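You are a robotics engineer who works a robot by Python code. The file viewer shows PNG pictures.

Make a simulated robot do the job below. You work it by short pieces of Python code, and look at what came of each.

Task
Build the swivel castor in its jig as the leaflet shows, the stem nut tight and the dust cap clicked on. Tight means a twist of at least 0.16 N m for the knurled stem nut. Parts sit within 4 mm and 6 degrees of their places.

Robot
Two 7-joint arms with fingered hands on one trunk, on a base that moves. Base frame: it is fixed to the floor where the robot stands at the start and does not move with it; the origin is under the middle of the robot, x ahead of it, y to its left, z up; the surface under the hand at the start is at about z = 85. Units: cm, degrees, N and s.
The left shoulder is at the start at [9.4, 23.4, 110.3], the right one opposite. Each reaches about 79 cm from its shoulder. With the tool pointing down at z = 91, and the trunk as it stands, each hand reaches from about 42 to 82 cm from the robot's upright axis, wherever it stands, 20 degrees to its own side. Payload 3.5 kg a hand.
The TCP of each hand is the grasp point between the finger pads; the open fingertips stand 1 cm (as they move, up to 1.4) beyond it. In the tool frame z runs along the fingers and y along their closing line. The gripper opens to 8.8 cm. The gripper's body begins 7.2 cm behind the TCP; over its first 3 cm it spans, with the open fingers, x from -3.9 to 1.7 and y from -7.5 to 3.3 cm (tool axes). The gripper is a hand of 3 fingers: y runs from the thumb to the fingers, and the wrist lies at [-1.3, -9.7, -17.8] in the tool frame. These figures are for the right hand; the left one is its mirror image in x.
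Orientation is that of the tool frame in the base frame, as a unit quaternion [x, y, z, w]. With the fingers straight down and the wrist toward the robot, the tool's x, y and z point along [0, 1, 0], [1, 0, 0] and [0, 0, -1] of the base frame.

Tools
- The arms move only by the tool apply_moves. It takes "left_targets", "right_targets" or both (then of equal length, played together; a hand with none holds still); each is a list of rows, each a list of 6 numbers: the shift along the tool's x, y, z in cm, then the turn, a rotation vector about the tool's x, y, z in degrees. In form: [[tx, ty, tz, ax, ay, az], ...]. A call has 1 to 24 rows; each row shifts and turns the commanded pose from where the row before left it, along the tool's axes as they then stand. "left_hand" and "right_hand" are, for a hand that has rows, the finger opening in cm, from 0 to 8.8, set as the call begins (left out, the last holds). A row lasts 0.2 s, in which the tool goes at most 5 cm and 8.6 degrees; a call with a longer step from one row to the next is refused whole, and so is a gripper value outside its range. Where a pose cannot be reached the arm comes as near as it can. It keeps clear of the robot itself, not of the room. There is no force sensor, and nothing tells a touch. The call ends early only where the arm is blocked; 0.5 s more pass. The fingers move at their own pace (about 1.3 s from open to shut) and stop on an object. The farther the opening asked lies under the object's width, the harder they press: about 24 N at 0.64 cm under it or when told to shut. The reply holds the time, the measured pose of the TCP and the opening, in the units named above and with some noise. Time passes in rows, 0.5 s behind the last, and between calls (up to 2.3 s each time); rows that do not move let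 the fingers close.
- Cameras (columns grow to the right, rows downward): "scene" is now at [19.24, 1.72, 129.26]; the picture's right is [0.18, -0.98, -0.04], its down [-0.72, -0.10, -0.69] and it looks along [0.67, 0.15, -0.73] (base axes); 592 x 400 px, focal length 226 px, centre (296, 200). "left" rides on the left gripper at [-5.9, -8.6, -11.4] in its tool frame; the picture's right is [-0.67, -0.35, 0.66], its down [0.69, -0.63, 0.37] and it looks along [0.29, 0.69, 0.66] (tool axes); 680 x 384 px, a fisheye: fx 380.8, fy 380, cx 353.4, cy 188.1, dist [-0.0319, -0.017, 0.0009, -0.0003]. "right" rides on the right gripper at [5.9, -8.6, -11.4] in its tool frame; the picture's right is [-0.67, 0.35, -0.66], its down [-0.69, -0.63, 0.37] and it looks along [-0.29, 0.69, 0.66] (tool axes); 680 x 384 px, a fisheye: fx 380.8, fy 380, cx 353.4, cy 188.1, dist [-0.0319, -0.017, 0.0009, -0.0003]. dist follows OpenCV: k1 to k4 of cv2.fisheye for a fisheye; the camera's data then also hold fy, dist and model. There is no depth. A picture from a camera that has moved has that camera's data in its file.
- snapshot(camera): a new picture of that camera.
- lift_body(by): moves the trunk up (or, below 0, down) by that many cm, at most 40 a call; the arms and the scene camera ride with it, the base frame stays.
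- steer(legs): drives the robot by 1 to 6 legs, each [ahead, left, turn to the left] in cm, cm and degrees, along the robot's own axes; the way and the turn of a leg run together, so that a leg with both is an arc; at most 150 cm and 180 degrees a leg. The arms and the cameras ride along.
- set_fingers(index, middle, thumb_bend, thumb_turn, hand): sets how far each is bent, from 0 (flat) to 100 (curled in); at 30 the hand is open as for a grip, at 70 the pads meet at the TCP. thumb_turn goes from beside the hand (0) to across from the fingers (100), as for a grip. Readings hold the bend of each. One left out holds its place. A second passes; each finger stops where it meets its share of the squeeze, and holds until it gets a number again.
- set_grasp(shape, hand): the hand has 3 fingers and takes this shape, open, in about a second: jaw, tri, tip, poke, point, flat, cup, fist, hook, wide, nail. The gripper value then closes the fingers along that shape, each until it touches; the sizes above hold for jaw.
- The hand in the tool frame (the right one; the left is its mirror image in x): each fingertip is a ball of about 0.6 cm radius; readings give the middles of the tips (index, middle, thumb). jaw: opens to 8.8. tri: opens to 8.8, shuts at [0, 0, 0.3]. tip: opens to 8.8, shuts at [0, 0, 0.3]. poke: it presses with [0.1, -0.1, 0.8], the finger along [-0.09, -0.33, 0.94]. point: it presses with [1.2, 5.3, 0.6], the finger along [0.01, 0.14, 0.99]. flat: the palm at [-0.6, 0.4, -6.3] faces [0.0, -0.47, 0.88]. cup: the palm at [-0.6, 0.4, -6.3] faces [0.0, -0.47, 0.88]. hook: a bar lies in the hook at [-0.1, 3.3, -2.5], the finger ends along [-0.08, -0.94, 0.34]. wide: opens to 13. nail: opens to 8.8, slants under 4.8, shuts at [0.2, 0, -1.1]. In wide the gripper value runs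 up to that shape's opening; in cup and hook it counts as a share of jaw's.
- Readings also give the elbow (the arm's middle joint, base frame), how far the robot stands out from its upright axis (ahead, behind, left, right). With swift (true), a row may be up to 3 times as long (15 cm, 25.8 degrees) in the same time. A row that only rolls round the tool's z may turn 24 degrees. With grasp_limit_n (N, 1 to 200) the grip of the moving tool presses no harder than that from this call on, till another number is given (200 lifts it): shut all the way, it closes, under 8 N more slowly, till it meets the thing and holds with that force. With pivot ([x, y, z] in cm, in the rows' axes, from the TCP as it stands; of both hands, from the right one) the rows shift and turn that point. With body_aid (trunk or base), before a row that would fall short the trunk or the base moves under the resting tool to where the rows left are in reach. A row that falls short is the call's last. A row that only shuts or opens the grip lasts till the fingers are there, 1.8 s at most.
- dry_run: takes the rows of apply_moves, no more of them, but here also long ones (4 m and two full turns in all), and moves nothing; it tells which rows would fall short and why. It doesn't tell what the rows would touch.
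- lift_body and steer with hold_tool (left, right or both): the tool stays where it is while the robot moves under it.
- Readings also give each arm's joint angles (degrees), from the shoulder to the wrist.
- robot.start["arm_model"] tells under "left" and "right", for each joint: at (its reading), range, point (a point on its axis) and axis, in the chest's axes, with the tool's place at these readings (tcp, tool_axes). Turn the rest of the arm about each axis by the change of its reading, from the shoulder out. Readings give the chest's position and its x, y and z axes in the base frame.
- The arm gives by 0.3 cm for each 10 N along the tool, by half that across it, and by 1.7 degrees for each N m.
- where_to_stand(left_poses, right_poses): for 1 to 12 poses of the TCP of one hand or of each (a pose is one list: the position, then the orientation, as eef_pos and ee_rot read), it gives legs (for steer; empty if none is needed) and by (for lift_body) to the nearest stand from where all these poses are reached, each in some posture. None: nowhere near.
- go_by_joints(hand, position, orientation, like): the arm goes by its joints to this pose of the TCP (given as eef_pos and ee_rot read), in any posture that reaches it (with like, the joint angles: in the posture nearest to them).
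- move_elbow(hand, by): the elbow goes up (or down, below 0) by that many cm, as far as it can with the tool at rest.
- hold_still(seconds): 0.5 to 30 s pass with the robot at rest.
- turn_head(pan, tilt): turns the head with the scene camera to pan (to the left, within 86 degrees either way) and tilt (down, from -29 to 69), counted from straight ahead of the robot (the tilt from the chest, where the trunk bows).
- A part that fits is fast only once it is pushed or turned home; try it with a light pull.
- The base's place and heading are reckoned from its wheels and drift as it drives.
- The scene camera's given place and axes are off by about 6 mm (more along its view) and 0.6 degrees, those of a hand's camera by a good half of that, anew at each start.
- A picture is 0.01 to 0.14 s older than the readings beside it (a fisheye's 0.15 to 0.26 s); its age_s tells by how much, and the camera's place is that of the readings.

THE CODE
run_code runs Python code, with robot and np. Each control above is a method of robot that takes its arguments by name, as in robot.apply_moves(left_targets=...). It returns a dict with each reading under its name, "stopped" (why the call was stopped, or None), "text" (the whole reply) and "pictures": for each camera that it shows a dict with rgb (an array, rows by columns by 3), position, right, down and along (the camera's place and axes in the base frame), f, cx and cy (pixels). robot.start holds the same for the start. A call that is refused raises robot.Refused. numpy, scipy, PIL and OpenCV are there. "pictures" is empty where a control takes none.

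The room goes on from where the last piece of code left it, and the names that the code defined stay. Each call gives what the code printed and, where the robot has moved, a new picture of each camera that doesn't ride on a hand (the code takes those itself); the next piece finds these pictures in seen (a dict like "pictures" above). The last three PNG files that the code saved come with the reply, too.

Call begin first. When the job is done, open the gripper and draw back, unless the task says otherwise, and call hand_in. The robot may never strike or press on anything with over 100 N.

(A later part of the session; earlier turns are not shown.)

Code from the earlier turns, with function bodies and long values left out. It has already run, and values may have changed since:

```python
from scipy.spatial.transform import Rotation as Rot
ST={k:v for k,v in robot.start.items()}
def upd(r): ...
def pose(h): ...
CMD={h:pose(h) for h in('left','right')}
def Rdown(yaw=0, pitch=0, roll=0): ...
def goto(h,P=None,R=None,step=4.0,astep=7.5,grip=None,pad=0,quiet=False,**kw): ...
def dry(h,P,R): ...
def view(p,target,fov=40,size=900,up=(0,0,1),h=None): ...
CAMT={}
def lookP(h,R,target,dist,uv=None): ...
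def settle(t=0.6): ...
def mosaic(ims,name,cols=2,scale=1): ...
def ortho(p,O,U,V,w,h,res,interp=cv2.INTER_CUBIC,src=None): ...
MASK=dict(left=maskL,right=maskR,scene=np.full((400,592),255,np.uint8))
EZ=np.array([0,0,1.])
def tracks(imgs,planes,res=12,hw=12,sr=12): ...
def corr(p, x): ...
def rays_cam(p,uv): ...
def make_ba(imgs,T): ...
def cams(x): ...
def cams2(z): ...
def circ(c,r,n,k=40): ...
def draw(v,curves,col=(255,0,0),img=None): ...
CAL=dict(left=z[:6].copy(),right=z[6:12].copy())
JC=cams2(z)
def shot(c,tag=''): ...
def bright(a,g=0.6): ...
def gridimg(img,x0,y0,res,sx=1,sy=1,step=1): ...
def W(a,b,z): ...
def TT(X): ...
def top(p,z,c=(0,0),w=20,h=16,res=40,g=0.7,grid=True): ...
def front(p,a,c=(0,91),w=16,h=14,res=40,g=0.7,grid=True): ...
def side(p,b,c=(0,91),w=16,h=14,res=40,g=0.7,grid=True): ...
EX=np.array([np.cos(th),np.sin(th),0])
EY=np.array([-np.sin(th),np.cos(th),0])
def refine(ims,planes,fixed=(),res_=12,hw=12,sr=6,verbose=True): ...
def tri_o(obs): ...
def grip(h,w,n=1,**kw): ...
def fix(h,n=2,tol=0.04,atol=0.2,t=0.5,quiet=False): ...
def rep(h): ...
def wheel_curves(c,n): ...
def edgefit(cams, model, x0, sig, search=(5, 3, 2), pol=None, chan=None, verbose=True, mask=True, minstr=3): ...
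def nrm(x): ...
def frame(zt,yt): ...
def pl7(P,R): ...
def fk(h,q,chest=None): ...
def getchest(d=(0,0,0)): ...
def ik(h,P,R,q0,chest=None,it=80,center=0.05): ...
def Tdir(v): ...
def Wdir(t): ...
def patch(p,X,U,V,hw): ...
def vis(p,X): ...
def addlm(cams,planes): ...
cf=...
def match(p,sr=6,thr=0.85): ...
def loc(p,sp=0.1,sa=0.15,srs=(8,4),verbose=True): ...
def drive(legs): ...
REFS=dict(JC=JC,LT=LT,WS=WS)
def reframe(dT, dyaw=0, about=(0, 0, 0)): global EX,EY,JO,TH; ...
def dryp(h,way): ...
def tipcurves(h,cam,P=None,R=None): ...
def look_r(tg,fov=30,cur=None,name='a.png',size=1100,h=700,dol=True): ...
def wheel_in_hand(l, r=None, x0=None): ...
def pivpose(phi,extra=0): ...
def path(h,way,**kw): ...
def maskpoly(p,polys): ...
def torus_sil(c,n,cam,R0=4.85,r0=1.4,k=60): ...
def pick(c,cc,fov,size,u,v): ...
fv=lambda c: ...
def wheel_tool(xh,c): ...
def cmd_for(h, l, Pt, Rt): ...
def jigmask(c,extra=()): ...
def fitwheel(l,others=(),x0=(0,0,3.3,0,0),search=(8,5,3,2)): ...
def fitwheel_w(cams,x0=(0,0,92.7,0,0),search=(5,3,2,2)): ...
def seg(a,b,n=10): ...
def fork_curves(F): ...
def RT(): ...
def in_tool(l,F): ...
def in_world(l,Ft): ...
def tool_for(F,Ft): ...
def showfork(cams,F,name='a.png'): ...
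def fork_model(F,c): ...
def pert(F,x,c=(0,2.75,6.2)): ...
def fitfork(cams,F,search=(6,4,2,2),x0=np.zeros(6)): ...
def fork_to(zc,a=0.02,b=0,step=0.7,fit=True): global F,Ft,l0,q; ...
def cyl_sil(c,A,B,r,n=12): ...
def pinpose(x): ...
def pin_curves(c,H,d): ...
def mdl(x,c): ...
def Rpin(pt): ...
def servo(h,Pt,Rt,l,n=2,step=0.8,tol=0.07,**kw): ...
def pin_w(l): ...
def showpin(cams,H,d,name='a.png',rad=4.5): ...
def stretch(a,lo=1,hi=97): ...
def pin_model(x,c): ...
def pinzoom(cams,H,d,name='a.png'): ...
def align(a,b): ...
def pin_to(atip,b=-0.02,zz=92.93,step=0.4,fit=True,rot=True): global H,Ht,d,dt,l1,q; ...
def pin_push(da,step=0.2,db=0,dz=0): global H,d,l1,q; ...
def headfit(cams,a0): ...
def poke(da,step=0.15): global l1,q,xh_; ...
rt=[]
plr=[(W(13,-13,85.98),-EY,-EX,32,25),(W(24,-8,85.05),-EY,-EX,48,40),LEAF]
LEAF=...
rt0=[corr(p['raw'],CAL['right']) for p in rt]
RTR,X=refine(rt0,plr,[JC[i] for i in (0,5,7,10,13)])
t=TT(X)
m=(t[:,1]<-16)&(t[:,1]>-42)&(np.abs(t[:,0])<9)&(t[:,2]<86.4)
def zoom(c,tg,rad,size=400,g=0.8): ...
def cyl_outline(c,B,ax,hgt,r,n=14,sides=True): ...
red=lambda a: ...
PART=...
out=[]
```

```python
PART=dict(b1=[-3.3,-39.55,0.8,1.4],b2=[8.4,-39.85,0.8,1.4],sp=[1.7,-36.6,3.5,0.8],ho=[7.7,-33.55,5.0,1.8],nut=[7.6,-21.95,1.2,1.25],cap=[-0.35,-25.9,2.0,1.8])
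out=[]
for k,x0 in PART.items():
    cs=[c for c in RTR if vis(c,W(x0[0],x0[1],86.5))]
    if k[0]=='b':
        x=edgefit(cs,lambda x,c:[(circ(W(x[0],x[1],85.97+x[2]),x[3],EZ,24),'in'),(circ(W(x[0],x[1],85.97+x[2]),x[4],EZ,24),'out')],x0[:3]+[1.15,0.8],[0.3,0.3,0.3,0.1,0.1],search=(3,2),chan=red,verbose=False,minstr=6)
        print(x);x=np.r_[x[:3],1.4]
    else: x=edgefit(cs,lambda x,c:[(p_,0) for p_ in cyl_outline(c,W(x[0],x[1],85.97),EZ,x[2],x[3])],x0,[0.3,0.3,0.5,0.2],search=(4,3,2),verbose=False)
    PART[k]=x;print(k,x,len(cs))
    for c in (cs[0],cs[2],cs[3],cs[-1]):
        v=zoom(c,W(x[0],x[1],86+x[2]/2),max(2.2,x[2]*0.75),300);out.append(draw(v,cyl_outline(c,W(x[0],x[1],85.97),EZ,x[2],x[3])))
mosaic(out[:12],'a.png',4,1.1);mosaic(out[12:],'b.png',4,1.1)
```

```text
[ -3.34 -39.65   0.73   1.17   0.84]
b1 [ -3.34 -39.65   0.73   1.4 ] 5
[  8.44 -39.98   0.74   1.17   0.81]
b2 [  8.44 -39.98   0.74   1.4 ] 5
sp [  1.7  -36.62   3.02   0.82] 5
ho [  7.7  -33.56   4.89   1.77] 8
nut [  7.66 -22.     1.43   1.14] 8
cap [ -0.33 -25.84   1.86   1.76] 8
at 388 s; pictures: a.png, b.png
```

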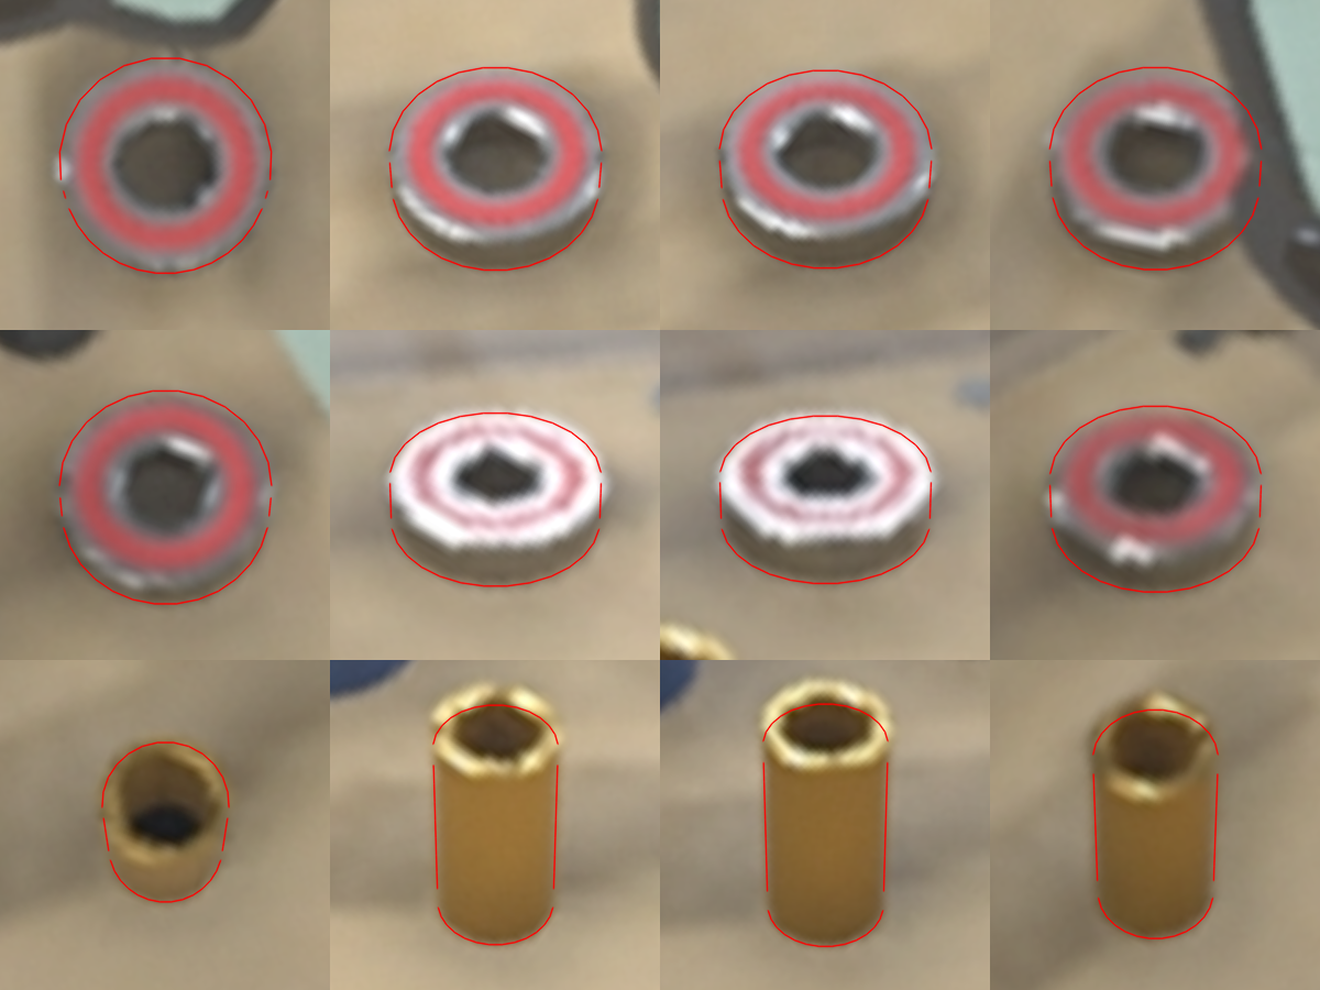

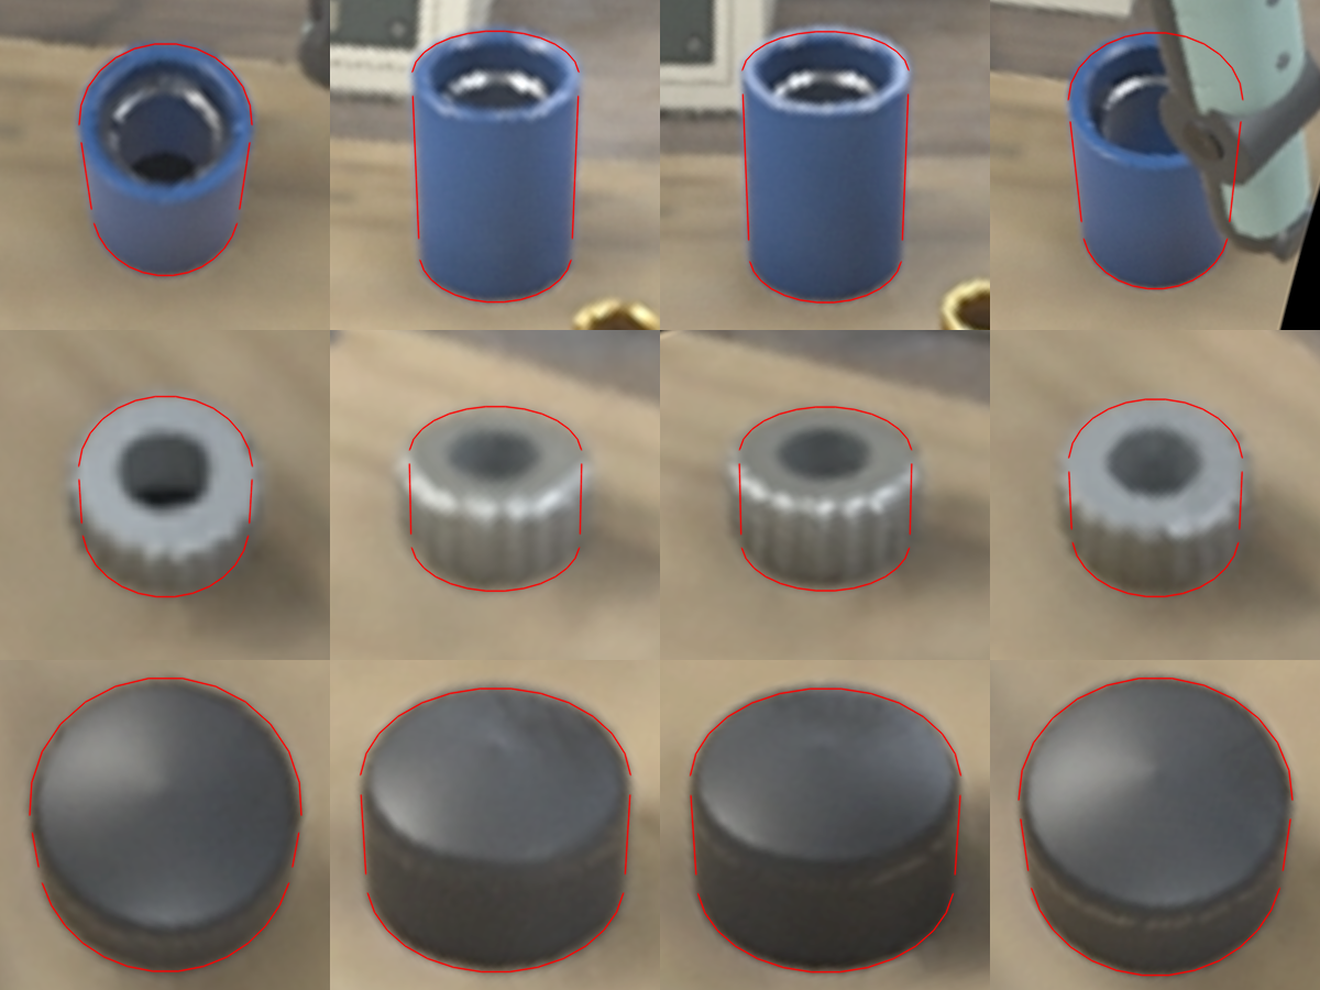

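```python
PART['sp'][2]=3.35;PART['nut'][2:]=[1.35,1.2]
for y,pt,dd in((-75,30,25),(-60,35,25),(-90,30,25)):
    R=Rdown(y,pt);P=lookP('left',R,W(0.15,3.5,105.5),dd,(500,190));print(TT(P),TT(P+R.apply(CAMT['left']['position'])),TT(P+R.apply(ST['left_fingertips'])).round(0).tolist(),dry('left',P,R)[:30])
upd(robot.set_grasp(shape='tri',hand='right'))
Rb=Rdown(-10)
b1=W(*PART['b1'][:2],85.97)
print(dryp('right',[(b1+[0,0,8],Rb),(b1+[0,0,1],Rb),(b1+[0,0,10],Rb),(W(0,-15,110),Rdown(30)),(W(0,3.5,110),Rdown(40)),(W(0,3.5,101),Rdown(40))]))
```

```text
[  4.89  12.63 112.27] [ -2.    25.15 117.81] [[5.0, 8.0, 114.0], [6.0, 8.0, 114.0], [4.0, 17.0, 110.0]] every row is in reach
left fin
[  2.18  14.07 111.49] [ -7.87  24.79 115.87] [[3.0, 10.0, 114.0], [4.0, 10.0, 114.0], [1.0, 18.0, 109.0]] every row is in reach
left fin
[  7.09  11.09 112.27] [  3.67  24.97 117.81] [[6.0, 7.0, 114.0], [7.0, 7.0, 114.0], [8.0, 15.0, 110.0]] every row is in reach
left fin
every row is in reach
right fingertips at the last pose, as now bent (base frame): [[54.9, 17.7, 100.8], [56.0, 16.8, 100.8], [47.9, 10.9, 101.0]]
at 393 s; pictures: scene
```

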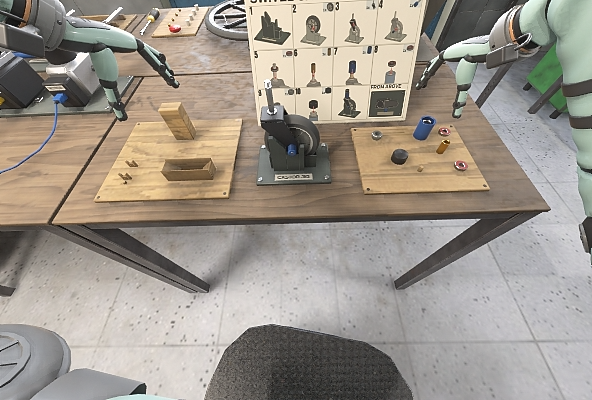

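```python
upd(robot.set_grasp(shape='fist',hand='left'))
R=Rdown(-75,40);P=lookP('left',R,W(0.15,3.5,105),27,(490,200));print(TT(P),TT(P+R.apply(CAMT['left']['position'])),dry('left',P,R)[:80])
goto('left',P,R,step=3,astep=6);LOBS=(P,R)
Rs=Rdown(40)
goto('right',W(0,-15,110),Rdown(30),step=3,grip=6);goto('right',W(-1,0,111),Rs,step=3);settle()
l1=loc(shot('left'));q=loc(shot('right'))
def stem_model(x,c):
    B=W(x[0],x[1],100.5);ax=nrm(x[2:4]);return [(k,0) for k in cyl_sil(c,B+0.6*ax,B+4.6*ax,x[4],20)]
xs=edgefit([l1,q],stem_model,[0.15,3.5,0,0,0.58],[0.2,0.2,1,1,0.05],search=(4,2,2))
def stem_curves(c,xs):
    B=W(xs[0],xs[1],100.5);ax=nrm(xs[2:4]);return cyl_sil(c,B,B+6.2*ax,0.6)+[circ(B+6.2*ax,0.5,ax),circ(B,0.95,ax)]
mosaic([l1,q],'b.png')
mosaic([draw(v,stem_curves(v,xs)) for v in (zoom(c,W(0.15,3.5,104),4.5,750) for c in (l1,q))],'a.png')
```

```text
[  3.63  15.43 110.83] [ -3.33  28.71 114.02] every row is in reach
left fingertips at the last pose, as now bent (base frame)
left at [ 53.13  26.28 111.  ] err [ 0.16 -0.11  0.17] [ 0.02  0.01 -0.21] w 0.0
right at [ 55.06  -4.19 110.16] err [0.21 0.01 0.16] [-0.04  0.16 -0.16] w 6.36
right at [ 51.5   10.66 111.17] err [0.32 0.28 0.17] [-0.21  0.1  -0.31] w 6.36
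loc n 68 med 0.12 dTCP [ 0.1  -0.01 -0.12] drot [ 0.15  0.01 -0.07]
loc n 98 med 0.11 dTCP [ 0.02 -0.02 -0.02] drot [-0.   -0.05 -0.12]
fit [ 0.29  3.53 -0.15  1.02  0.58] n 69 med 0.27
at 404 s; pictures: scene, b.png, a.png
```

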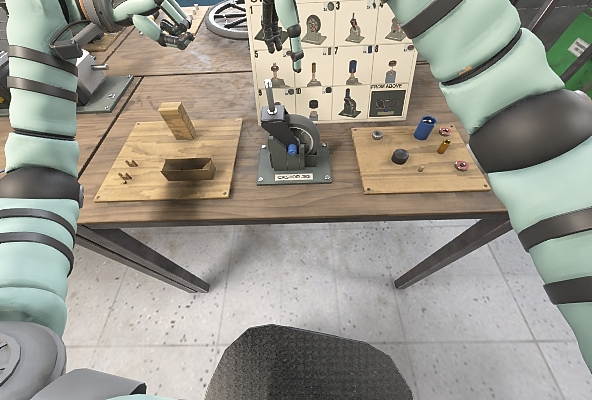

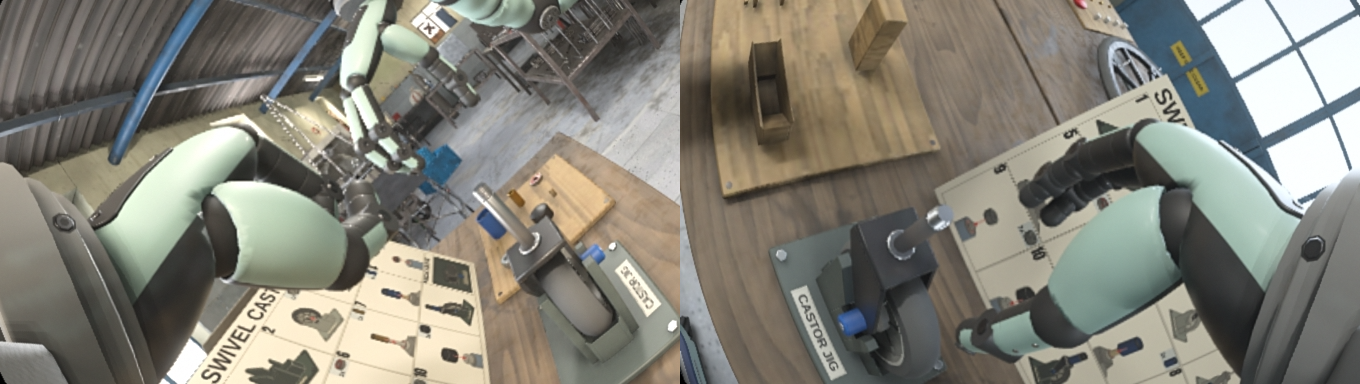

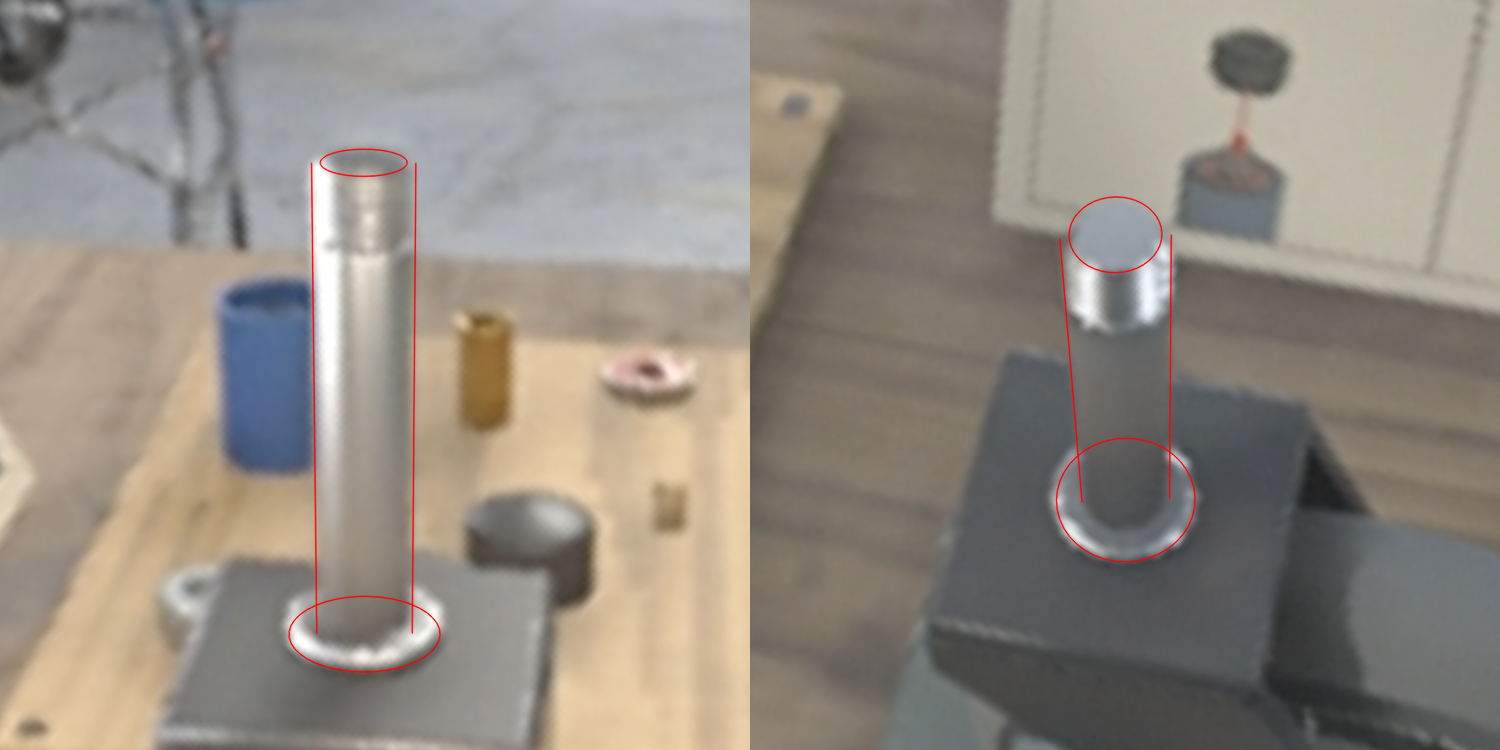

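```python
def part_curves(c,B,ax,k): return cyl_outline(c,B,ax,PART[k][2],PART[k][3])
def showpart(cams,B,ax,k,name='a.png',rad=3.5,extra=None,hand='right',tcp=None):
    out=[]
    for c in cams:
        v=zoom(c,B+PART[k][2]/2*ax,rad,750,0.75);im=draw(v,part_curves(v,B,ax,k)+(extra(v) if extra else []))
        if tcp is not None: im=draw(v,tipcurves(hand,v,*tcp),(0,255,0),im)
        out.append(im)
    if name: mosaic(out,name)
    return out
goto('right',W(-1,-15,110),Rdown(30),step=4);goto('right',b1+[0,0,12],Rb,step=4,grip=4.4);goto('right',b1+[0,0,4],Rb,step=2);settle()
q=loc(shot('right'))
q=servo('right',b1+[0,0,1.9],Rb,q,2,step=0.7);rep('right')
showpart([q],b1,EZ,'b1',tcp=q['tcp'])
```

```text
right at [ 54.05  -4.31 110.22] err [0.18 0.07 0.22] [-0.06 -0.1  -0.  ] w 6.36
right at [ 55.94 -28.9   97.77] err [-0.04  0.14 -0.2 ] [ 0.16 -0.01 -0.23] w 4.39
right at [ 56.1  -28.93  90.05] err [0.12 0.11 0.08] [ 0.16 -0.01 -0.23] w 4.41
loc n 7 med 0.2 dTCP [-0.02  0.16  0.09] drot [ 0.1  -0.04  0.02]
right true [ -3.37 -39.64  87.65] err [-0.02  0.01 -0.22] [-0.13  0.03  0.02]
right true [ -3.6  -39.68  87.77] err [-0.25 -0.03 -0.1 ] [-0.21  0.11 -0.04]
right T [ -3.52 -39.86  87.95] err [-0.07  0.05  0.05] [-0.18  0.03 -0.17] w 4.41 [[0.7, 2.78, 0.42], [-0.82, 2.77, 0.32], [0.04, -2.87, 0.24]]
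at 412 s; pictures: scene, a.png
```

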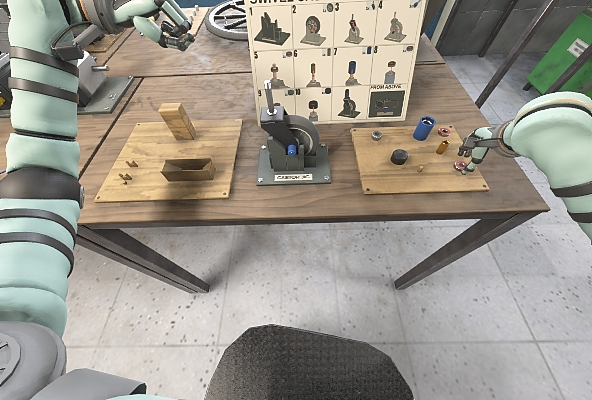

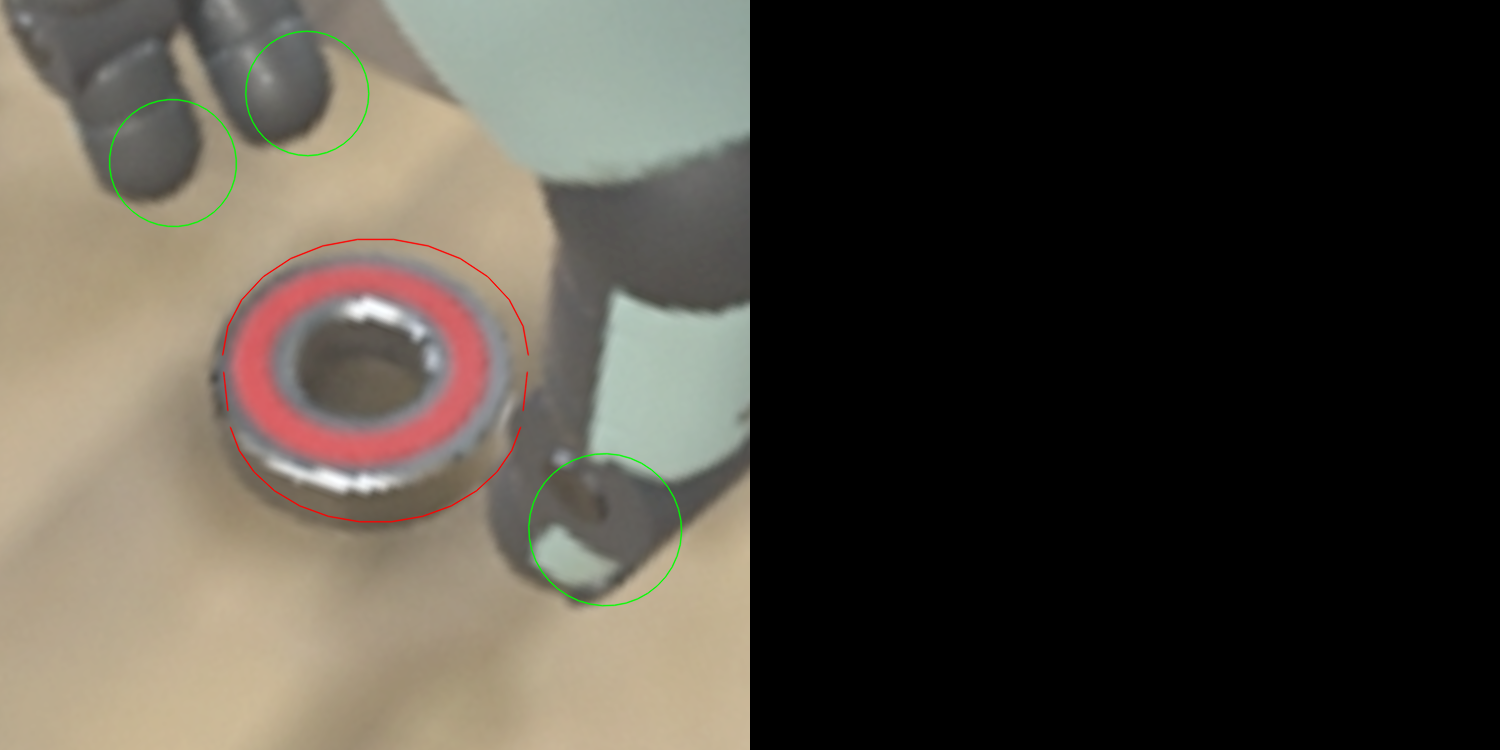

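```python
def seal_model(B,ax,h=0.76): return [(circ(B+h*ax,1.17,ax,28),'in'),(circ(B+h*ax,0.83,ax,28),'out')]
def find_bearing(q,B0,sz=0.06):
    x=edgefit([q],lambda x,c:seal_model(B0+Wdir(x),EZ),[0,0,0],[0.4,0.4,sz],search=(8,4,2),chan=red,minstr=6,verbose=False)
    return B0+Wdir(x)
q=shot('right');B=find_bearing(q,b1);print(TT(B),'rel',q['tcp'][1].inv().apply(B-q['tcp'][0]))
B2=find_bearing(q,b1,1.0);print(TT(B2))
def relmove(h,q,Pt,Rt=None,**kw):
    P,R=cmd_for(h,q,Pt,q['tcp'][1] if Rt is None else Rt);goto(h,P,R,quiet=True,**kw);settle()
relmove('right',q,B+[0,0,1.15],Rb,step=0.3,grip=3.8);rep('right')
q=shot('right');B=find_bearing(q,B);print(TT(B),'rel',q['tcp'][1].inv().apply(B-q['tcp'][0]))
o=showpart([q],B,EZ,'b1',tcp=q['tcp'],name=None)
l1=shot('left');o+=showpart([l1],B,EZ,'b1',tcp=q['tcp'],name=None,rad=5)
mosaic(o,'a.png')
```

```text
[ -3.19 -39.7   86.05] rel [0.27 0.25 1.9 ]
[ -3.19 -39.69  86.05]
right T [ -3.06 -39.68  87.04] err [ 0.06  0.07 -0.11] [0.12 0.2  0.01] w 3.64 [[0.76, 2.43, 0.35], [-0.8, 2.48, 0.31], [0.0, -2.67, 0.26]]
[ -2.75 -39.88  86.01] rel [-0.09  0.36  1.03]
at 413 s; pictures: scene, a.png
```

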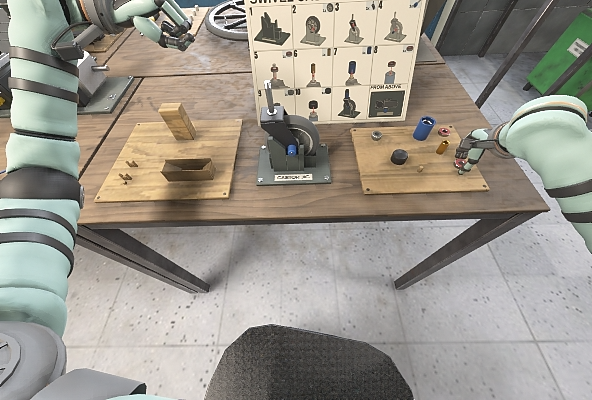

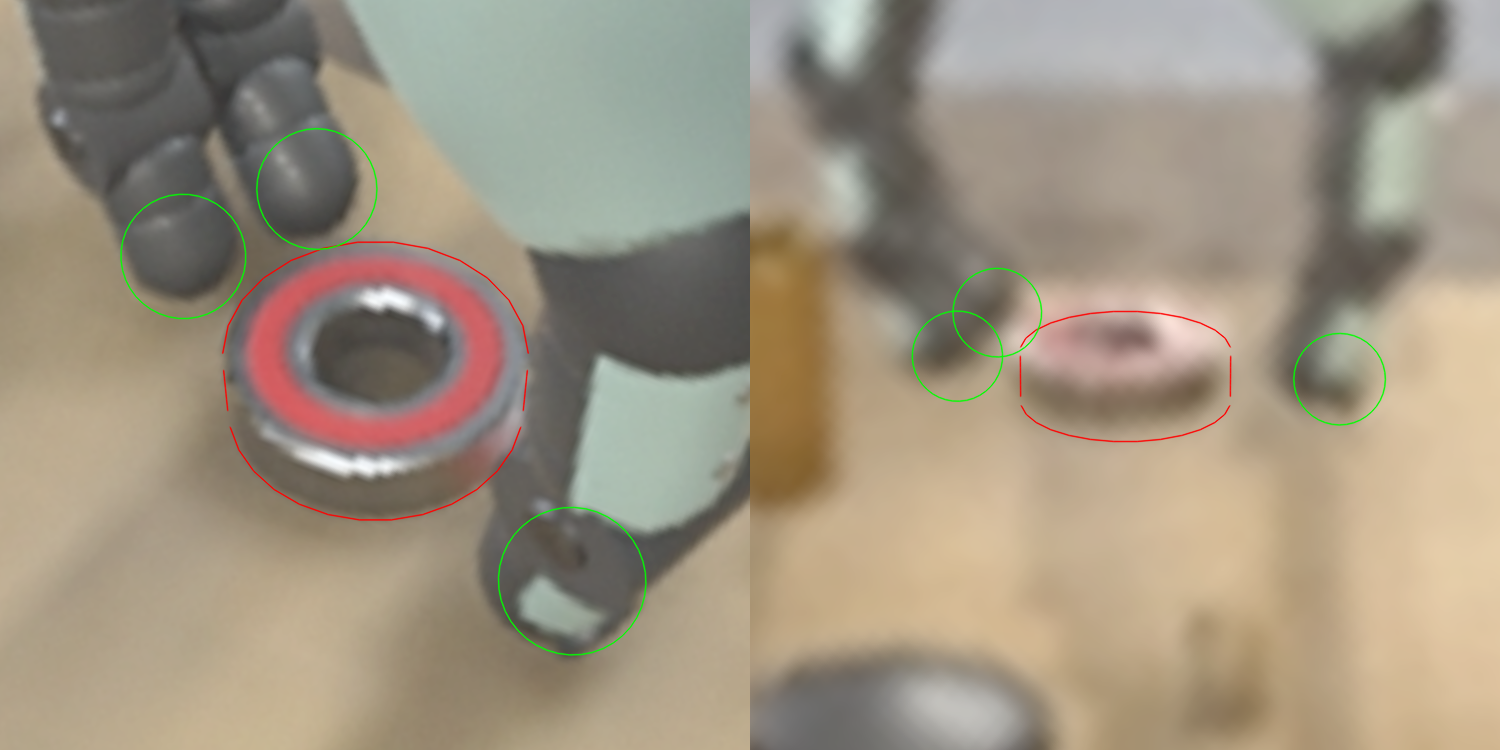

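```python
for i in range(2):
    settle(0.8);q=shot('right');B=find_bearing(q,B);print(ST['time'],TT(pose('right')[0]),TT(B),'rel',q['tcp'][1].inv().apply(B-q['tcp'][0]))
ql=loc(q);print(TT(find_bearing(ql,b1)))
v=top(q,85.97,c=(-1,-34),w=18,h=18,res=45);v2=top(RTR[0],85.97,c=(-1,-34),w=18,h=18,res=45)
mosaic([v,v2],'a.png')
```

```text
414.2 [ -3.06 -39.68  87.04] [ -2.75 -39.88  86.  ] rel [-0.09  0.36  1.03]
415.0 [ -3.06 -39.68  87.04] [ -2.75 -39.87  86.  ] rel [-0.08  0.36  1.03]
loc: few 2
[ -3.28 -39.74  85.99]
at 415 s; pictures: scene, a.png
```

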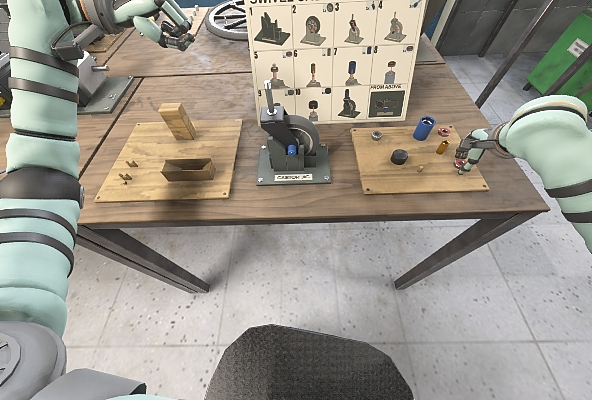

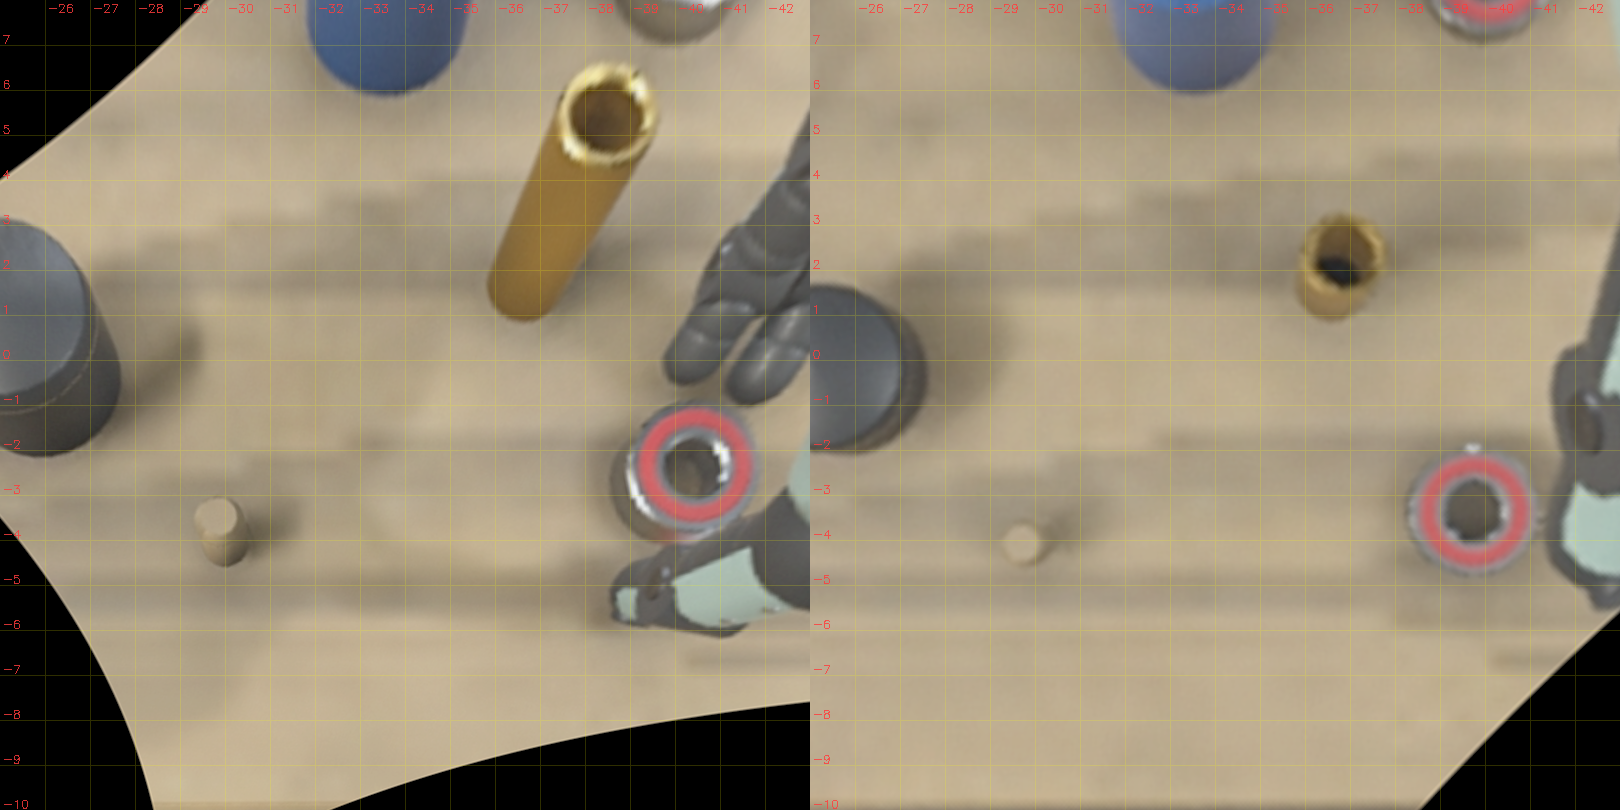

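```python
relmove('right',q,B+[0,0,0.98]+Rb.apply([0,0.05,0]),Rb,step=0.2);rep('right')
q=shot('right');B=find_bearing(q,B);print(TT(B),'rel',q['tcp'][1].inv().apply(B-q['tcp'][0]))
grip('right',0,grasp_limit_n=6);settle();rep('right')
q=shot('right');B=find_bearing(q,B);print(TT(B),'rel',q['tcp'][1].inv().apply(B-q['tcp'][0]))
o=showpart([q],B,EZ,'b1',tcp=q['tcp'],name=None)
goto('right',CMD['right'][0]+[0,0,1.6],step=0.4);settle();rep('right')
q2=shot('right');o+=showpart([q2],B+q2['tcp'][0]-q['tcp'][0],EZ,'b1',tcp=q2['tcp'],name=None)
mosaic(o,'a.png')
```

```text
right T [ -2.72 -39.99  87.11] err [ 0.04 -0.03  0.02] [-0.17 -0.23  0.2 ] w 3.64 [[0.76, 2.43, 0.35], [-0.8, 2.48, 0.31], [0.0, -2.67, 0.26]]
[ -2.78 -39.96  86.03] rel [ 0.01 -0.09  1.08]
right T [ -2.72 -40.    87.11] err [ 0.04 -0.04  0.02] [-0.17 -0.23  0.2 ] w 2.22 [[0.65, 1.72, 0.24], [-0.76, 1.86, 0.33], [0.05, -1.69, 0.17]]
[ -2.49 -40.06  86.04] rel [0.03 0.23 1.07]
right at [ 56.59 -29.18  88.78] err [-0.02  0.07  0.09] [-0.13 -0.25  0.03] w 2.22
right T [ -2.78 -39.9   88.75] err [-0.02  0.06  0.06] [-0.17 -0.23  0.2 ] w 2.22 [[0.65, 1.72, 0.24], [-0.76, 1.86, 0.33], [0.05, -1.69, 0.17]]
at 420 s; pictures: scene, a.png
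```

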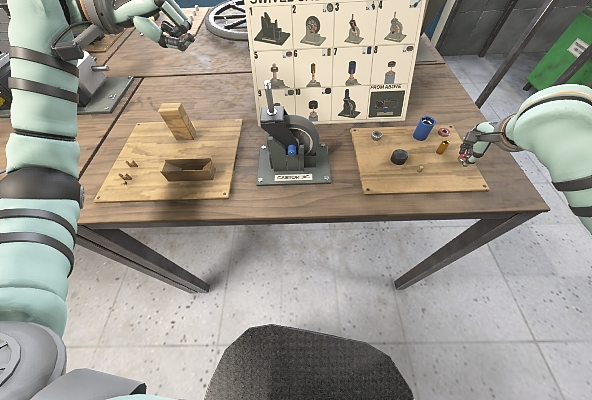

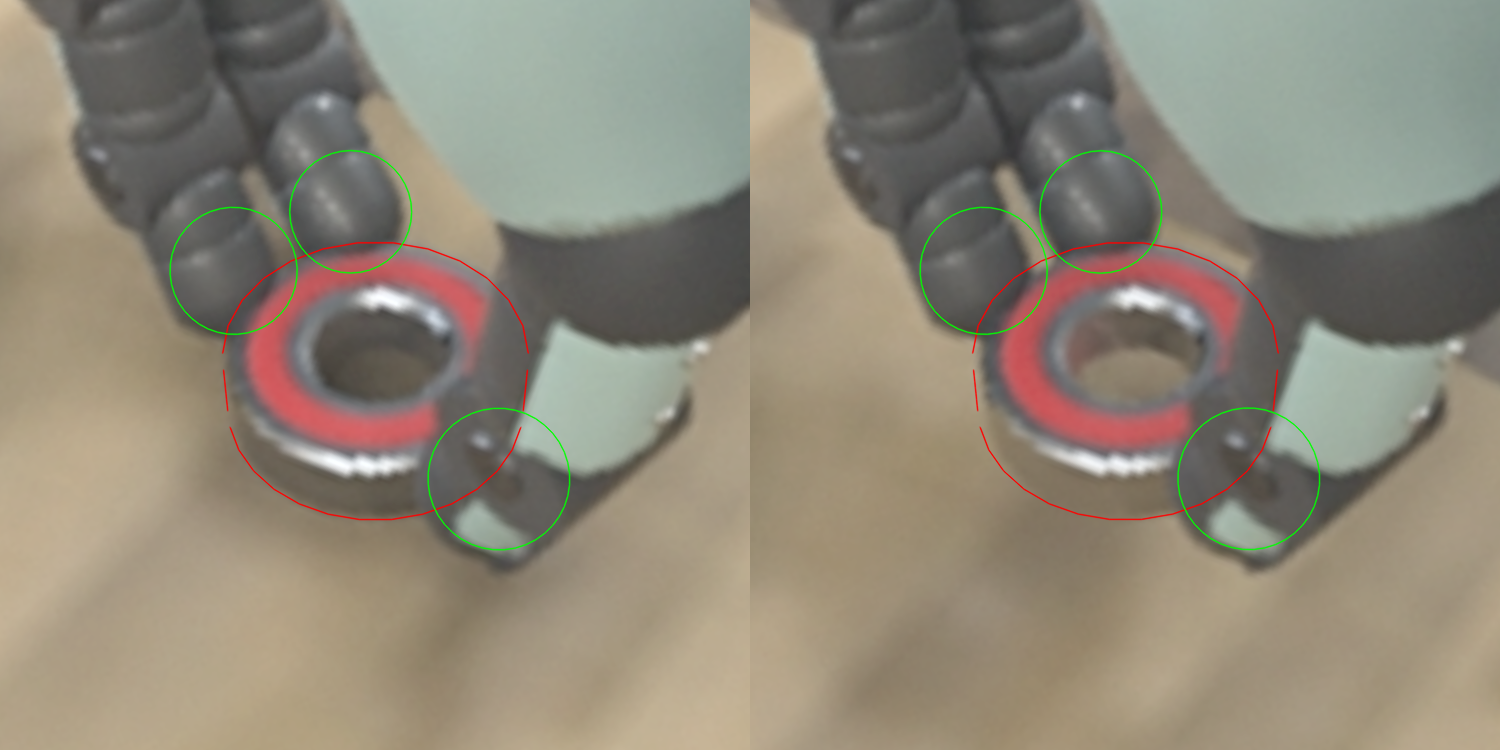

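```python
def fit_bearing_hand(q,x0,others=()):
    P,R=q['tcp']
    def pz(x): return P+R.apply(x[:3]),R.apply(Rot.from_rotvec(np.radians([x[3],x[4],0])).apply([0,0,-1]))
    q['mask']=maskRc
    x=edgefit([q]+list(others),lambda x,c:seal_model(*pz(x)),x0,[0.2,0.2,0.15,3,3],search=(4,2,2),chan=red,minstr=8)
    return x,*pz(x)
maskRc=np.full((384,680),255,np.uint8)
xb,B,ax=fit_bearing_hand(q2,[0.03,0.23,1.07,0,0])
path('right',[(W(-3,-39.9,93),Rb),(W(-2,-20,93),Rdown(20))],step=1.2,astep=3);settle();rep('right')
q=loc(shot('right'));xb,B,ax=fit_bearing_hand(q,xb)
showpart([q],B,ax,'b1',tcp=q['tcp'])
```

```text
fit [-0.04  0.23  1.11  1.25 -1.51] n 49 med 0.22
right T [ -2.03 -19.81  92.95] err [-0.03  0.19 -0.05] [-0.   -0.16 -0.37] w 2.22 [[0.73, 1.73, 0.28], [-0.76, 1.86, 0.33], [0.05, -1.69, 0.17]]
loc n 74 med 0.11 dTCP [0.07 0.06 0.14] drot [-0.1  -0.06 -0.07]
fit [-0.22  0.26  1.14  0.88 -1.79] n 50 med 0.24
at 425 s; pictures: scene, a.png
```

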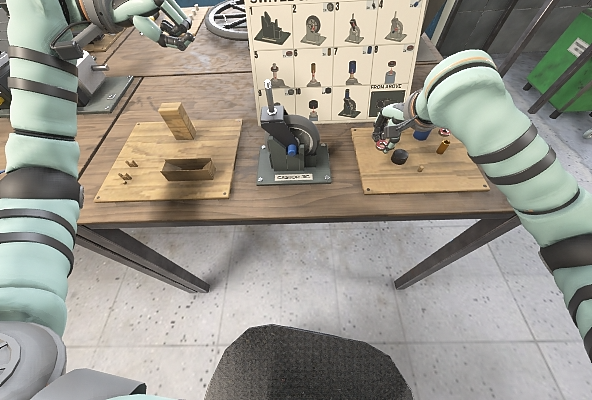

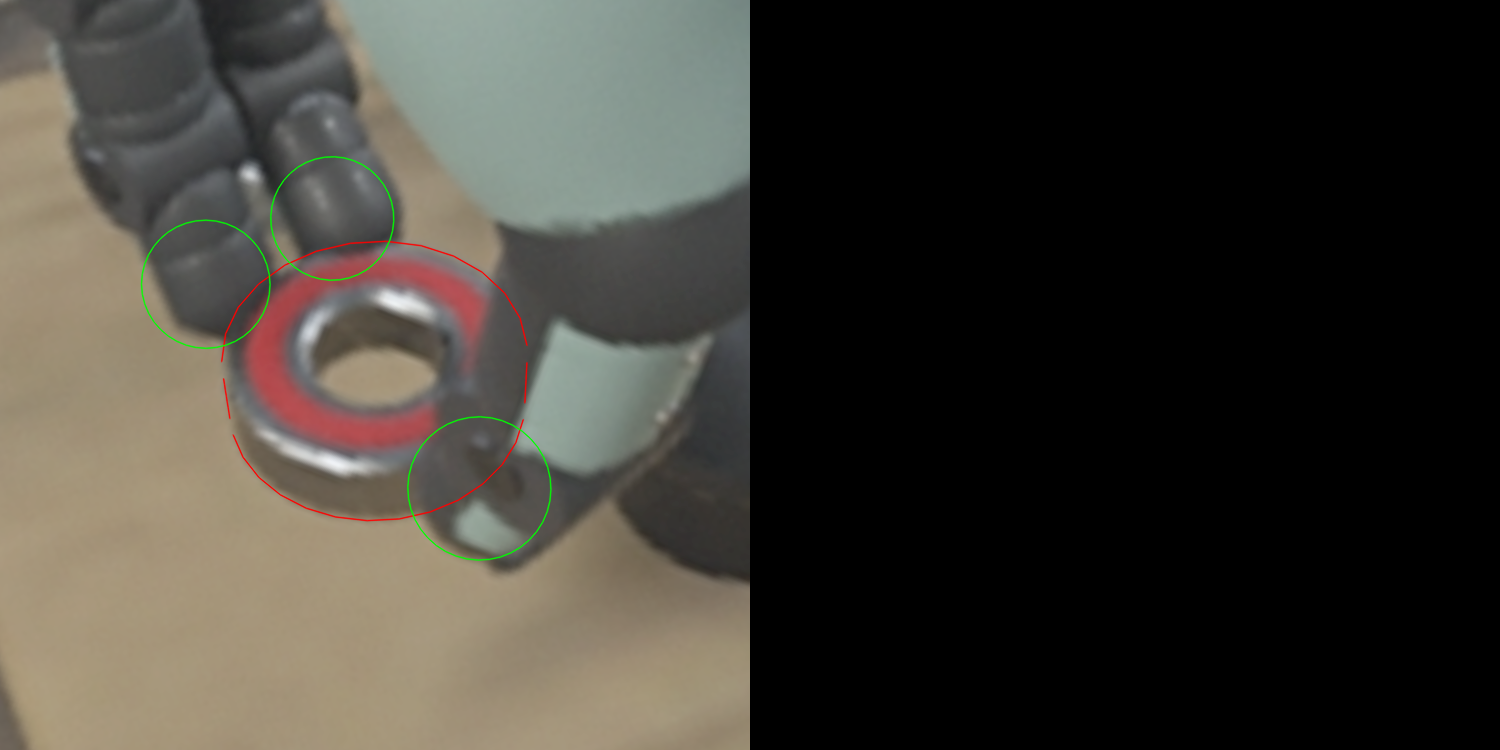

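```python
def stem_axis(xs): return W(xs[0],xs[1],100.5),nrm(xs[2:4])
def on_stem(z,xs_=None):
    B,ax=stem_axis(xs if xs_ is None else xs_);return B+ax*(z-100.5)/ax[2]
path('right',[(W(-1,-14,104),Rdown(30)),(W(0,-8,109),Rdown(38)),(on_stem(108.7)-Rs.apply([xb[0],xb[1],0]),Rs)],step=1.3,astep=3);settle();rep('right')
q=loc(shot('right'));l1=loc(shot('left'))
xb,B,ax=fit_bearing_hand(q,xb);print('bearing',TT(B),np.degrees(Tdir(ax)),'stem',TT(on_stem(TT(B)[2])))
showpart([q,l1],B,ax,'b1',extra=lambda v:stem_curves(v,xs))
```

```text
right T [  0.19   3.82 108.86] err [0.25 0.09 0.16] [ 0.16  0.03 -0.41] w 2.23 [[0.73, 1.73, 0.28], [-0.73, 1.71, 0.3], [-0.01, -1.78, 0.28]]
loc n 64 med 0.08 dTCP [-0.02 -0.07 -0.08] drot [-0.   -0.18 -0.03]
loc n 65 med 0.12 dTCP [0.03 0.11 0.04] drot [ 0.16  0.1  -0.13]
fit [-0.14  0.26  1.04  0.48  0.73] n 49 med 0.18
bearing [  0.46   3.75 107.74] [ 0.62 -0.56 57.29] stem [  0.27   3.66 107.74]
at 432 s; pictures: scene, a.png
```

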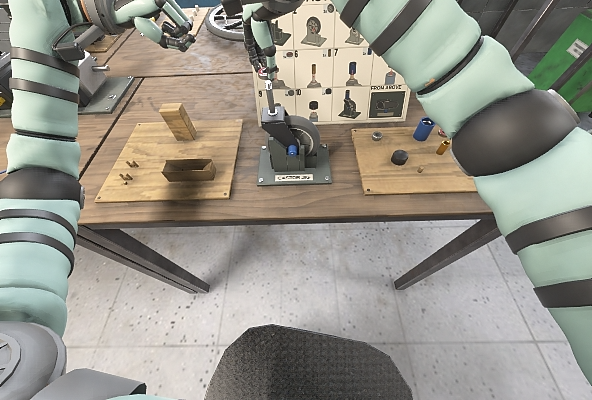

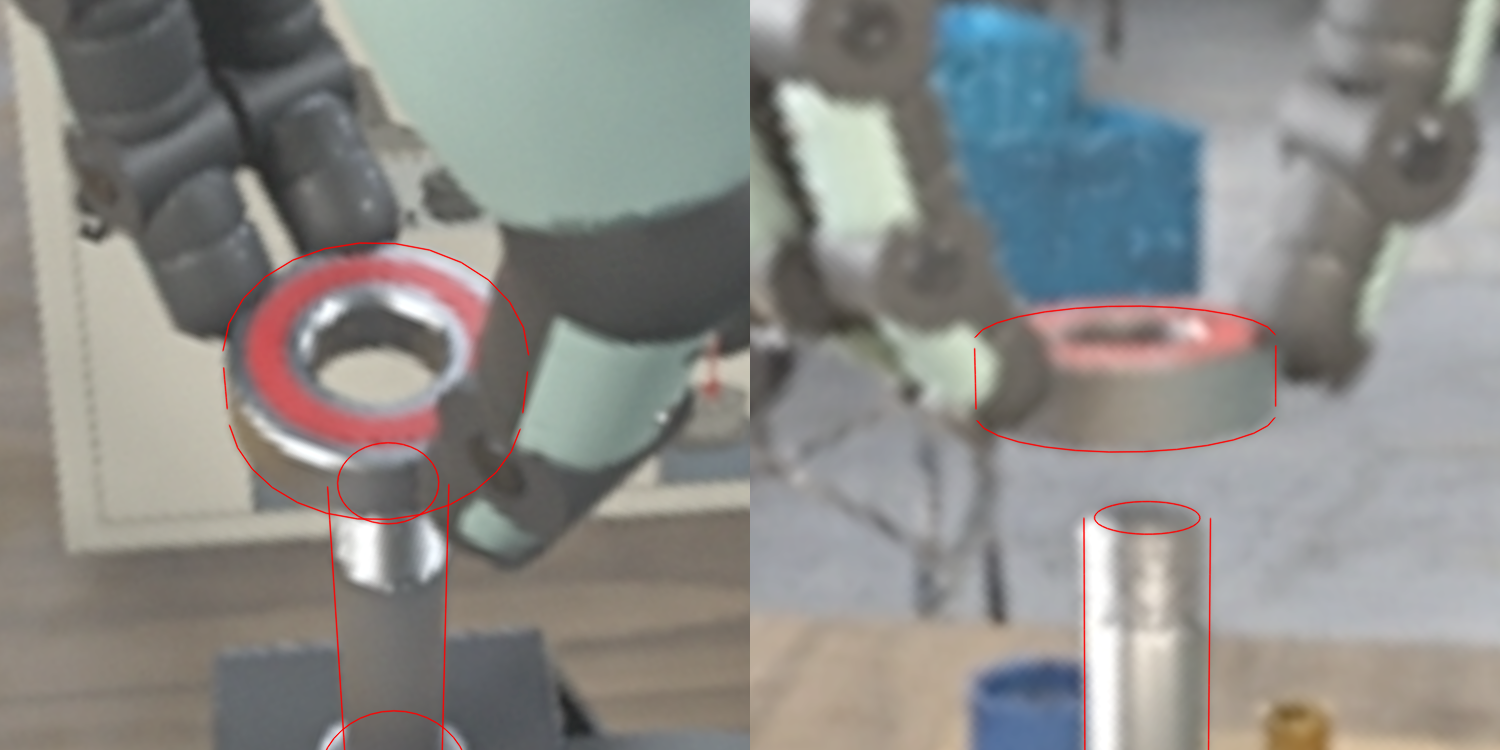

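```python
def part_to(B,ax,z,step=0.25,tilt=False,off=(0,0,0)):
    global q,l1
    Pt=on_stem(z)+Wdir(np.array(off,float));P,R=q['tcp']
    dR=align(ax,stem_axis(xs)[1]) if tilt else Rot.identity()
    relmove('right',q,Pt+dR.apply(P-B),dR*R,step=step);rep('right')
    q=loc(shot('right'),verbose=False);l1=loc(shot('left'),verbose=False)
def bear_status(show=True):
    global xb,B,ax
    xb,B,ax=fit_bearing_hand(q,xb);print('bearing',TT(B),np.degrees(Tdir(ax))[:2],'off',Tdir(B-on_stem(TT(B)[2])))
    if show: showpart([q,l1],B,ax,'b1',extra=lambda v:stem_curves(v,xs))
xs[0]+=0.02;xs[1]+=0.02
part_to(B,ax,107.05);bear_status()
```

```text
right T [  0.14   3.81 108.29] err [0.38 0.16 0.28] [ 0.16  0.03 -0.41] w 2.24 [[0.73, 1.73, 0.28], [-0.73, 1.71, 0.3], [-0.04, -1.84, 0.38]]
fit [-0.09  0.07  1.22 -0.02  1.08] n 48 med 0.2
bearing [  0.29   3.72 107.08] [ 0.34 -1.02] off [0.   0.06 0.  ]
at 434 s; pictures: scene, a.png
```

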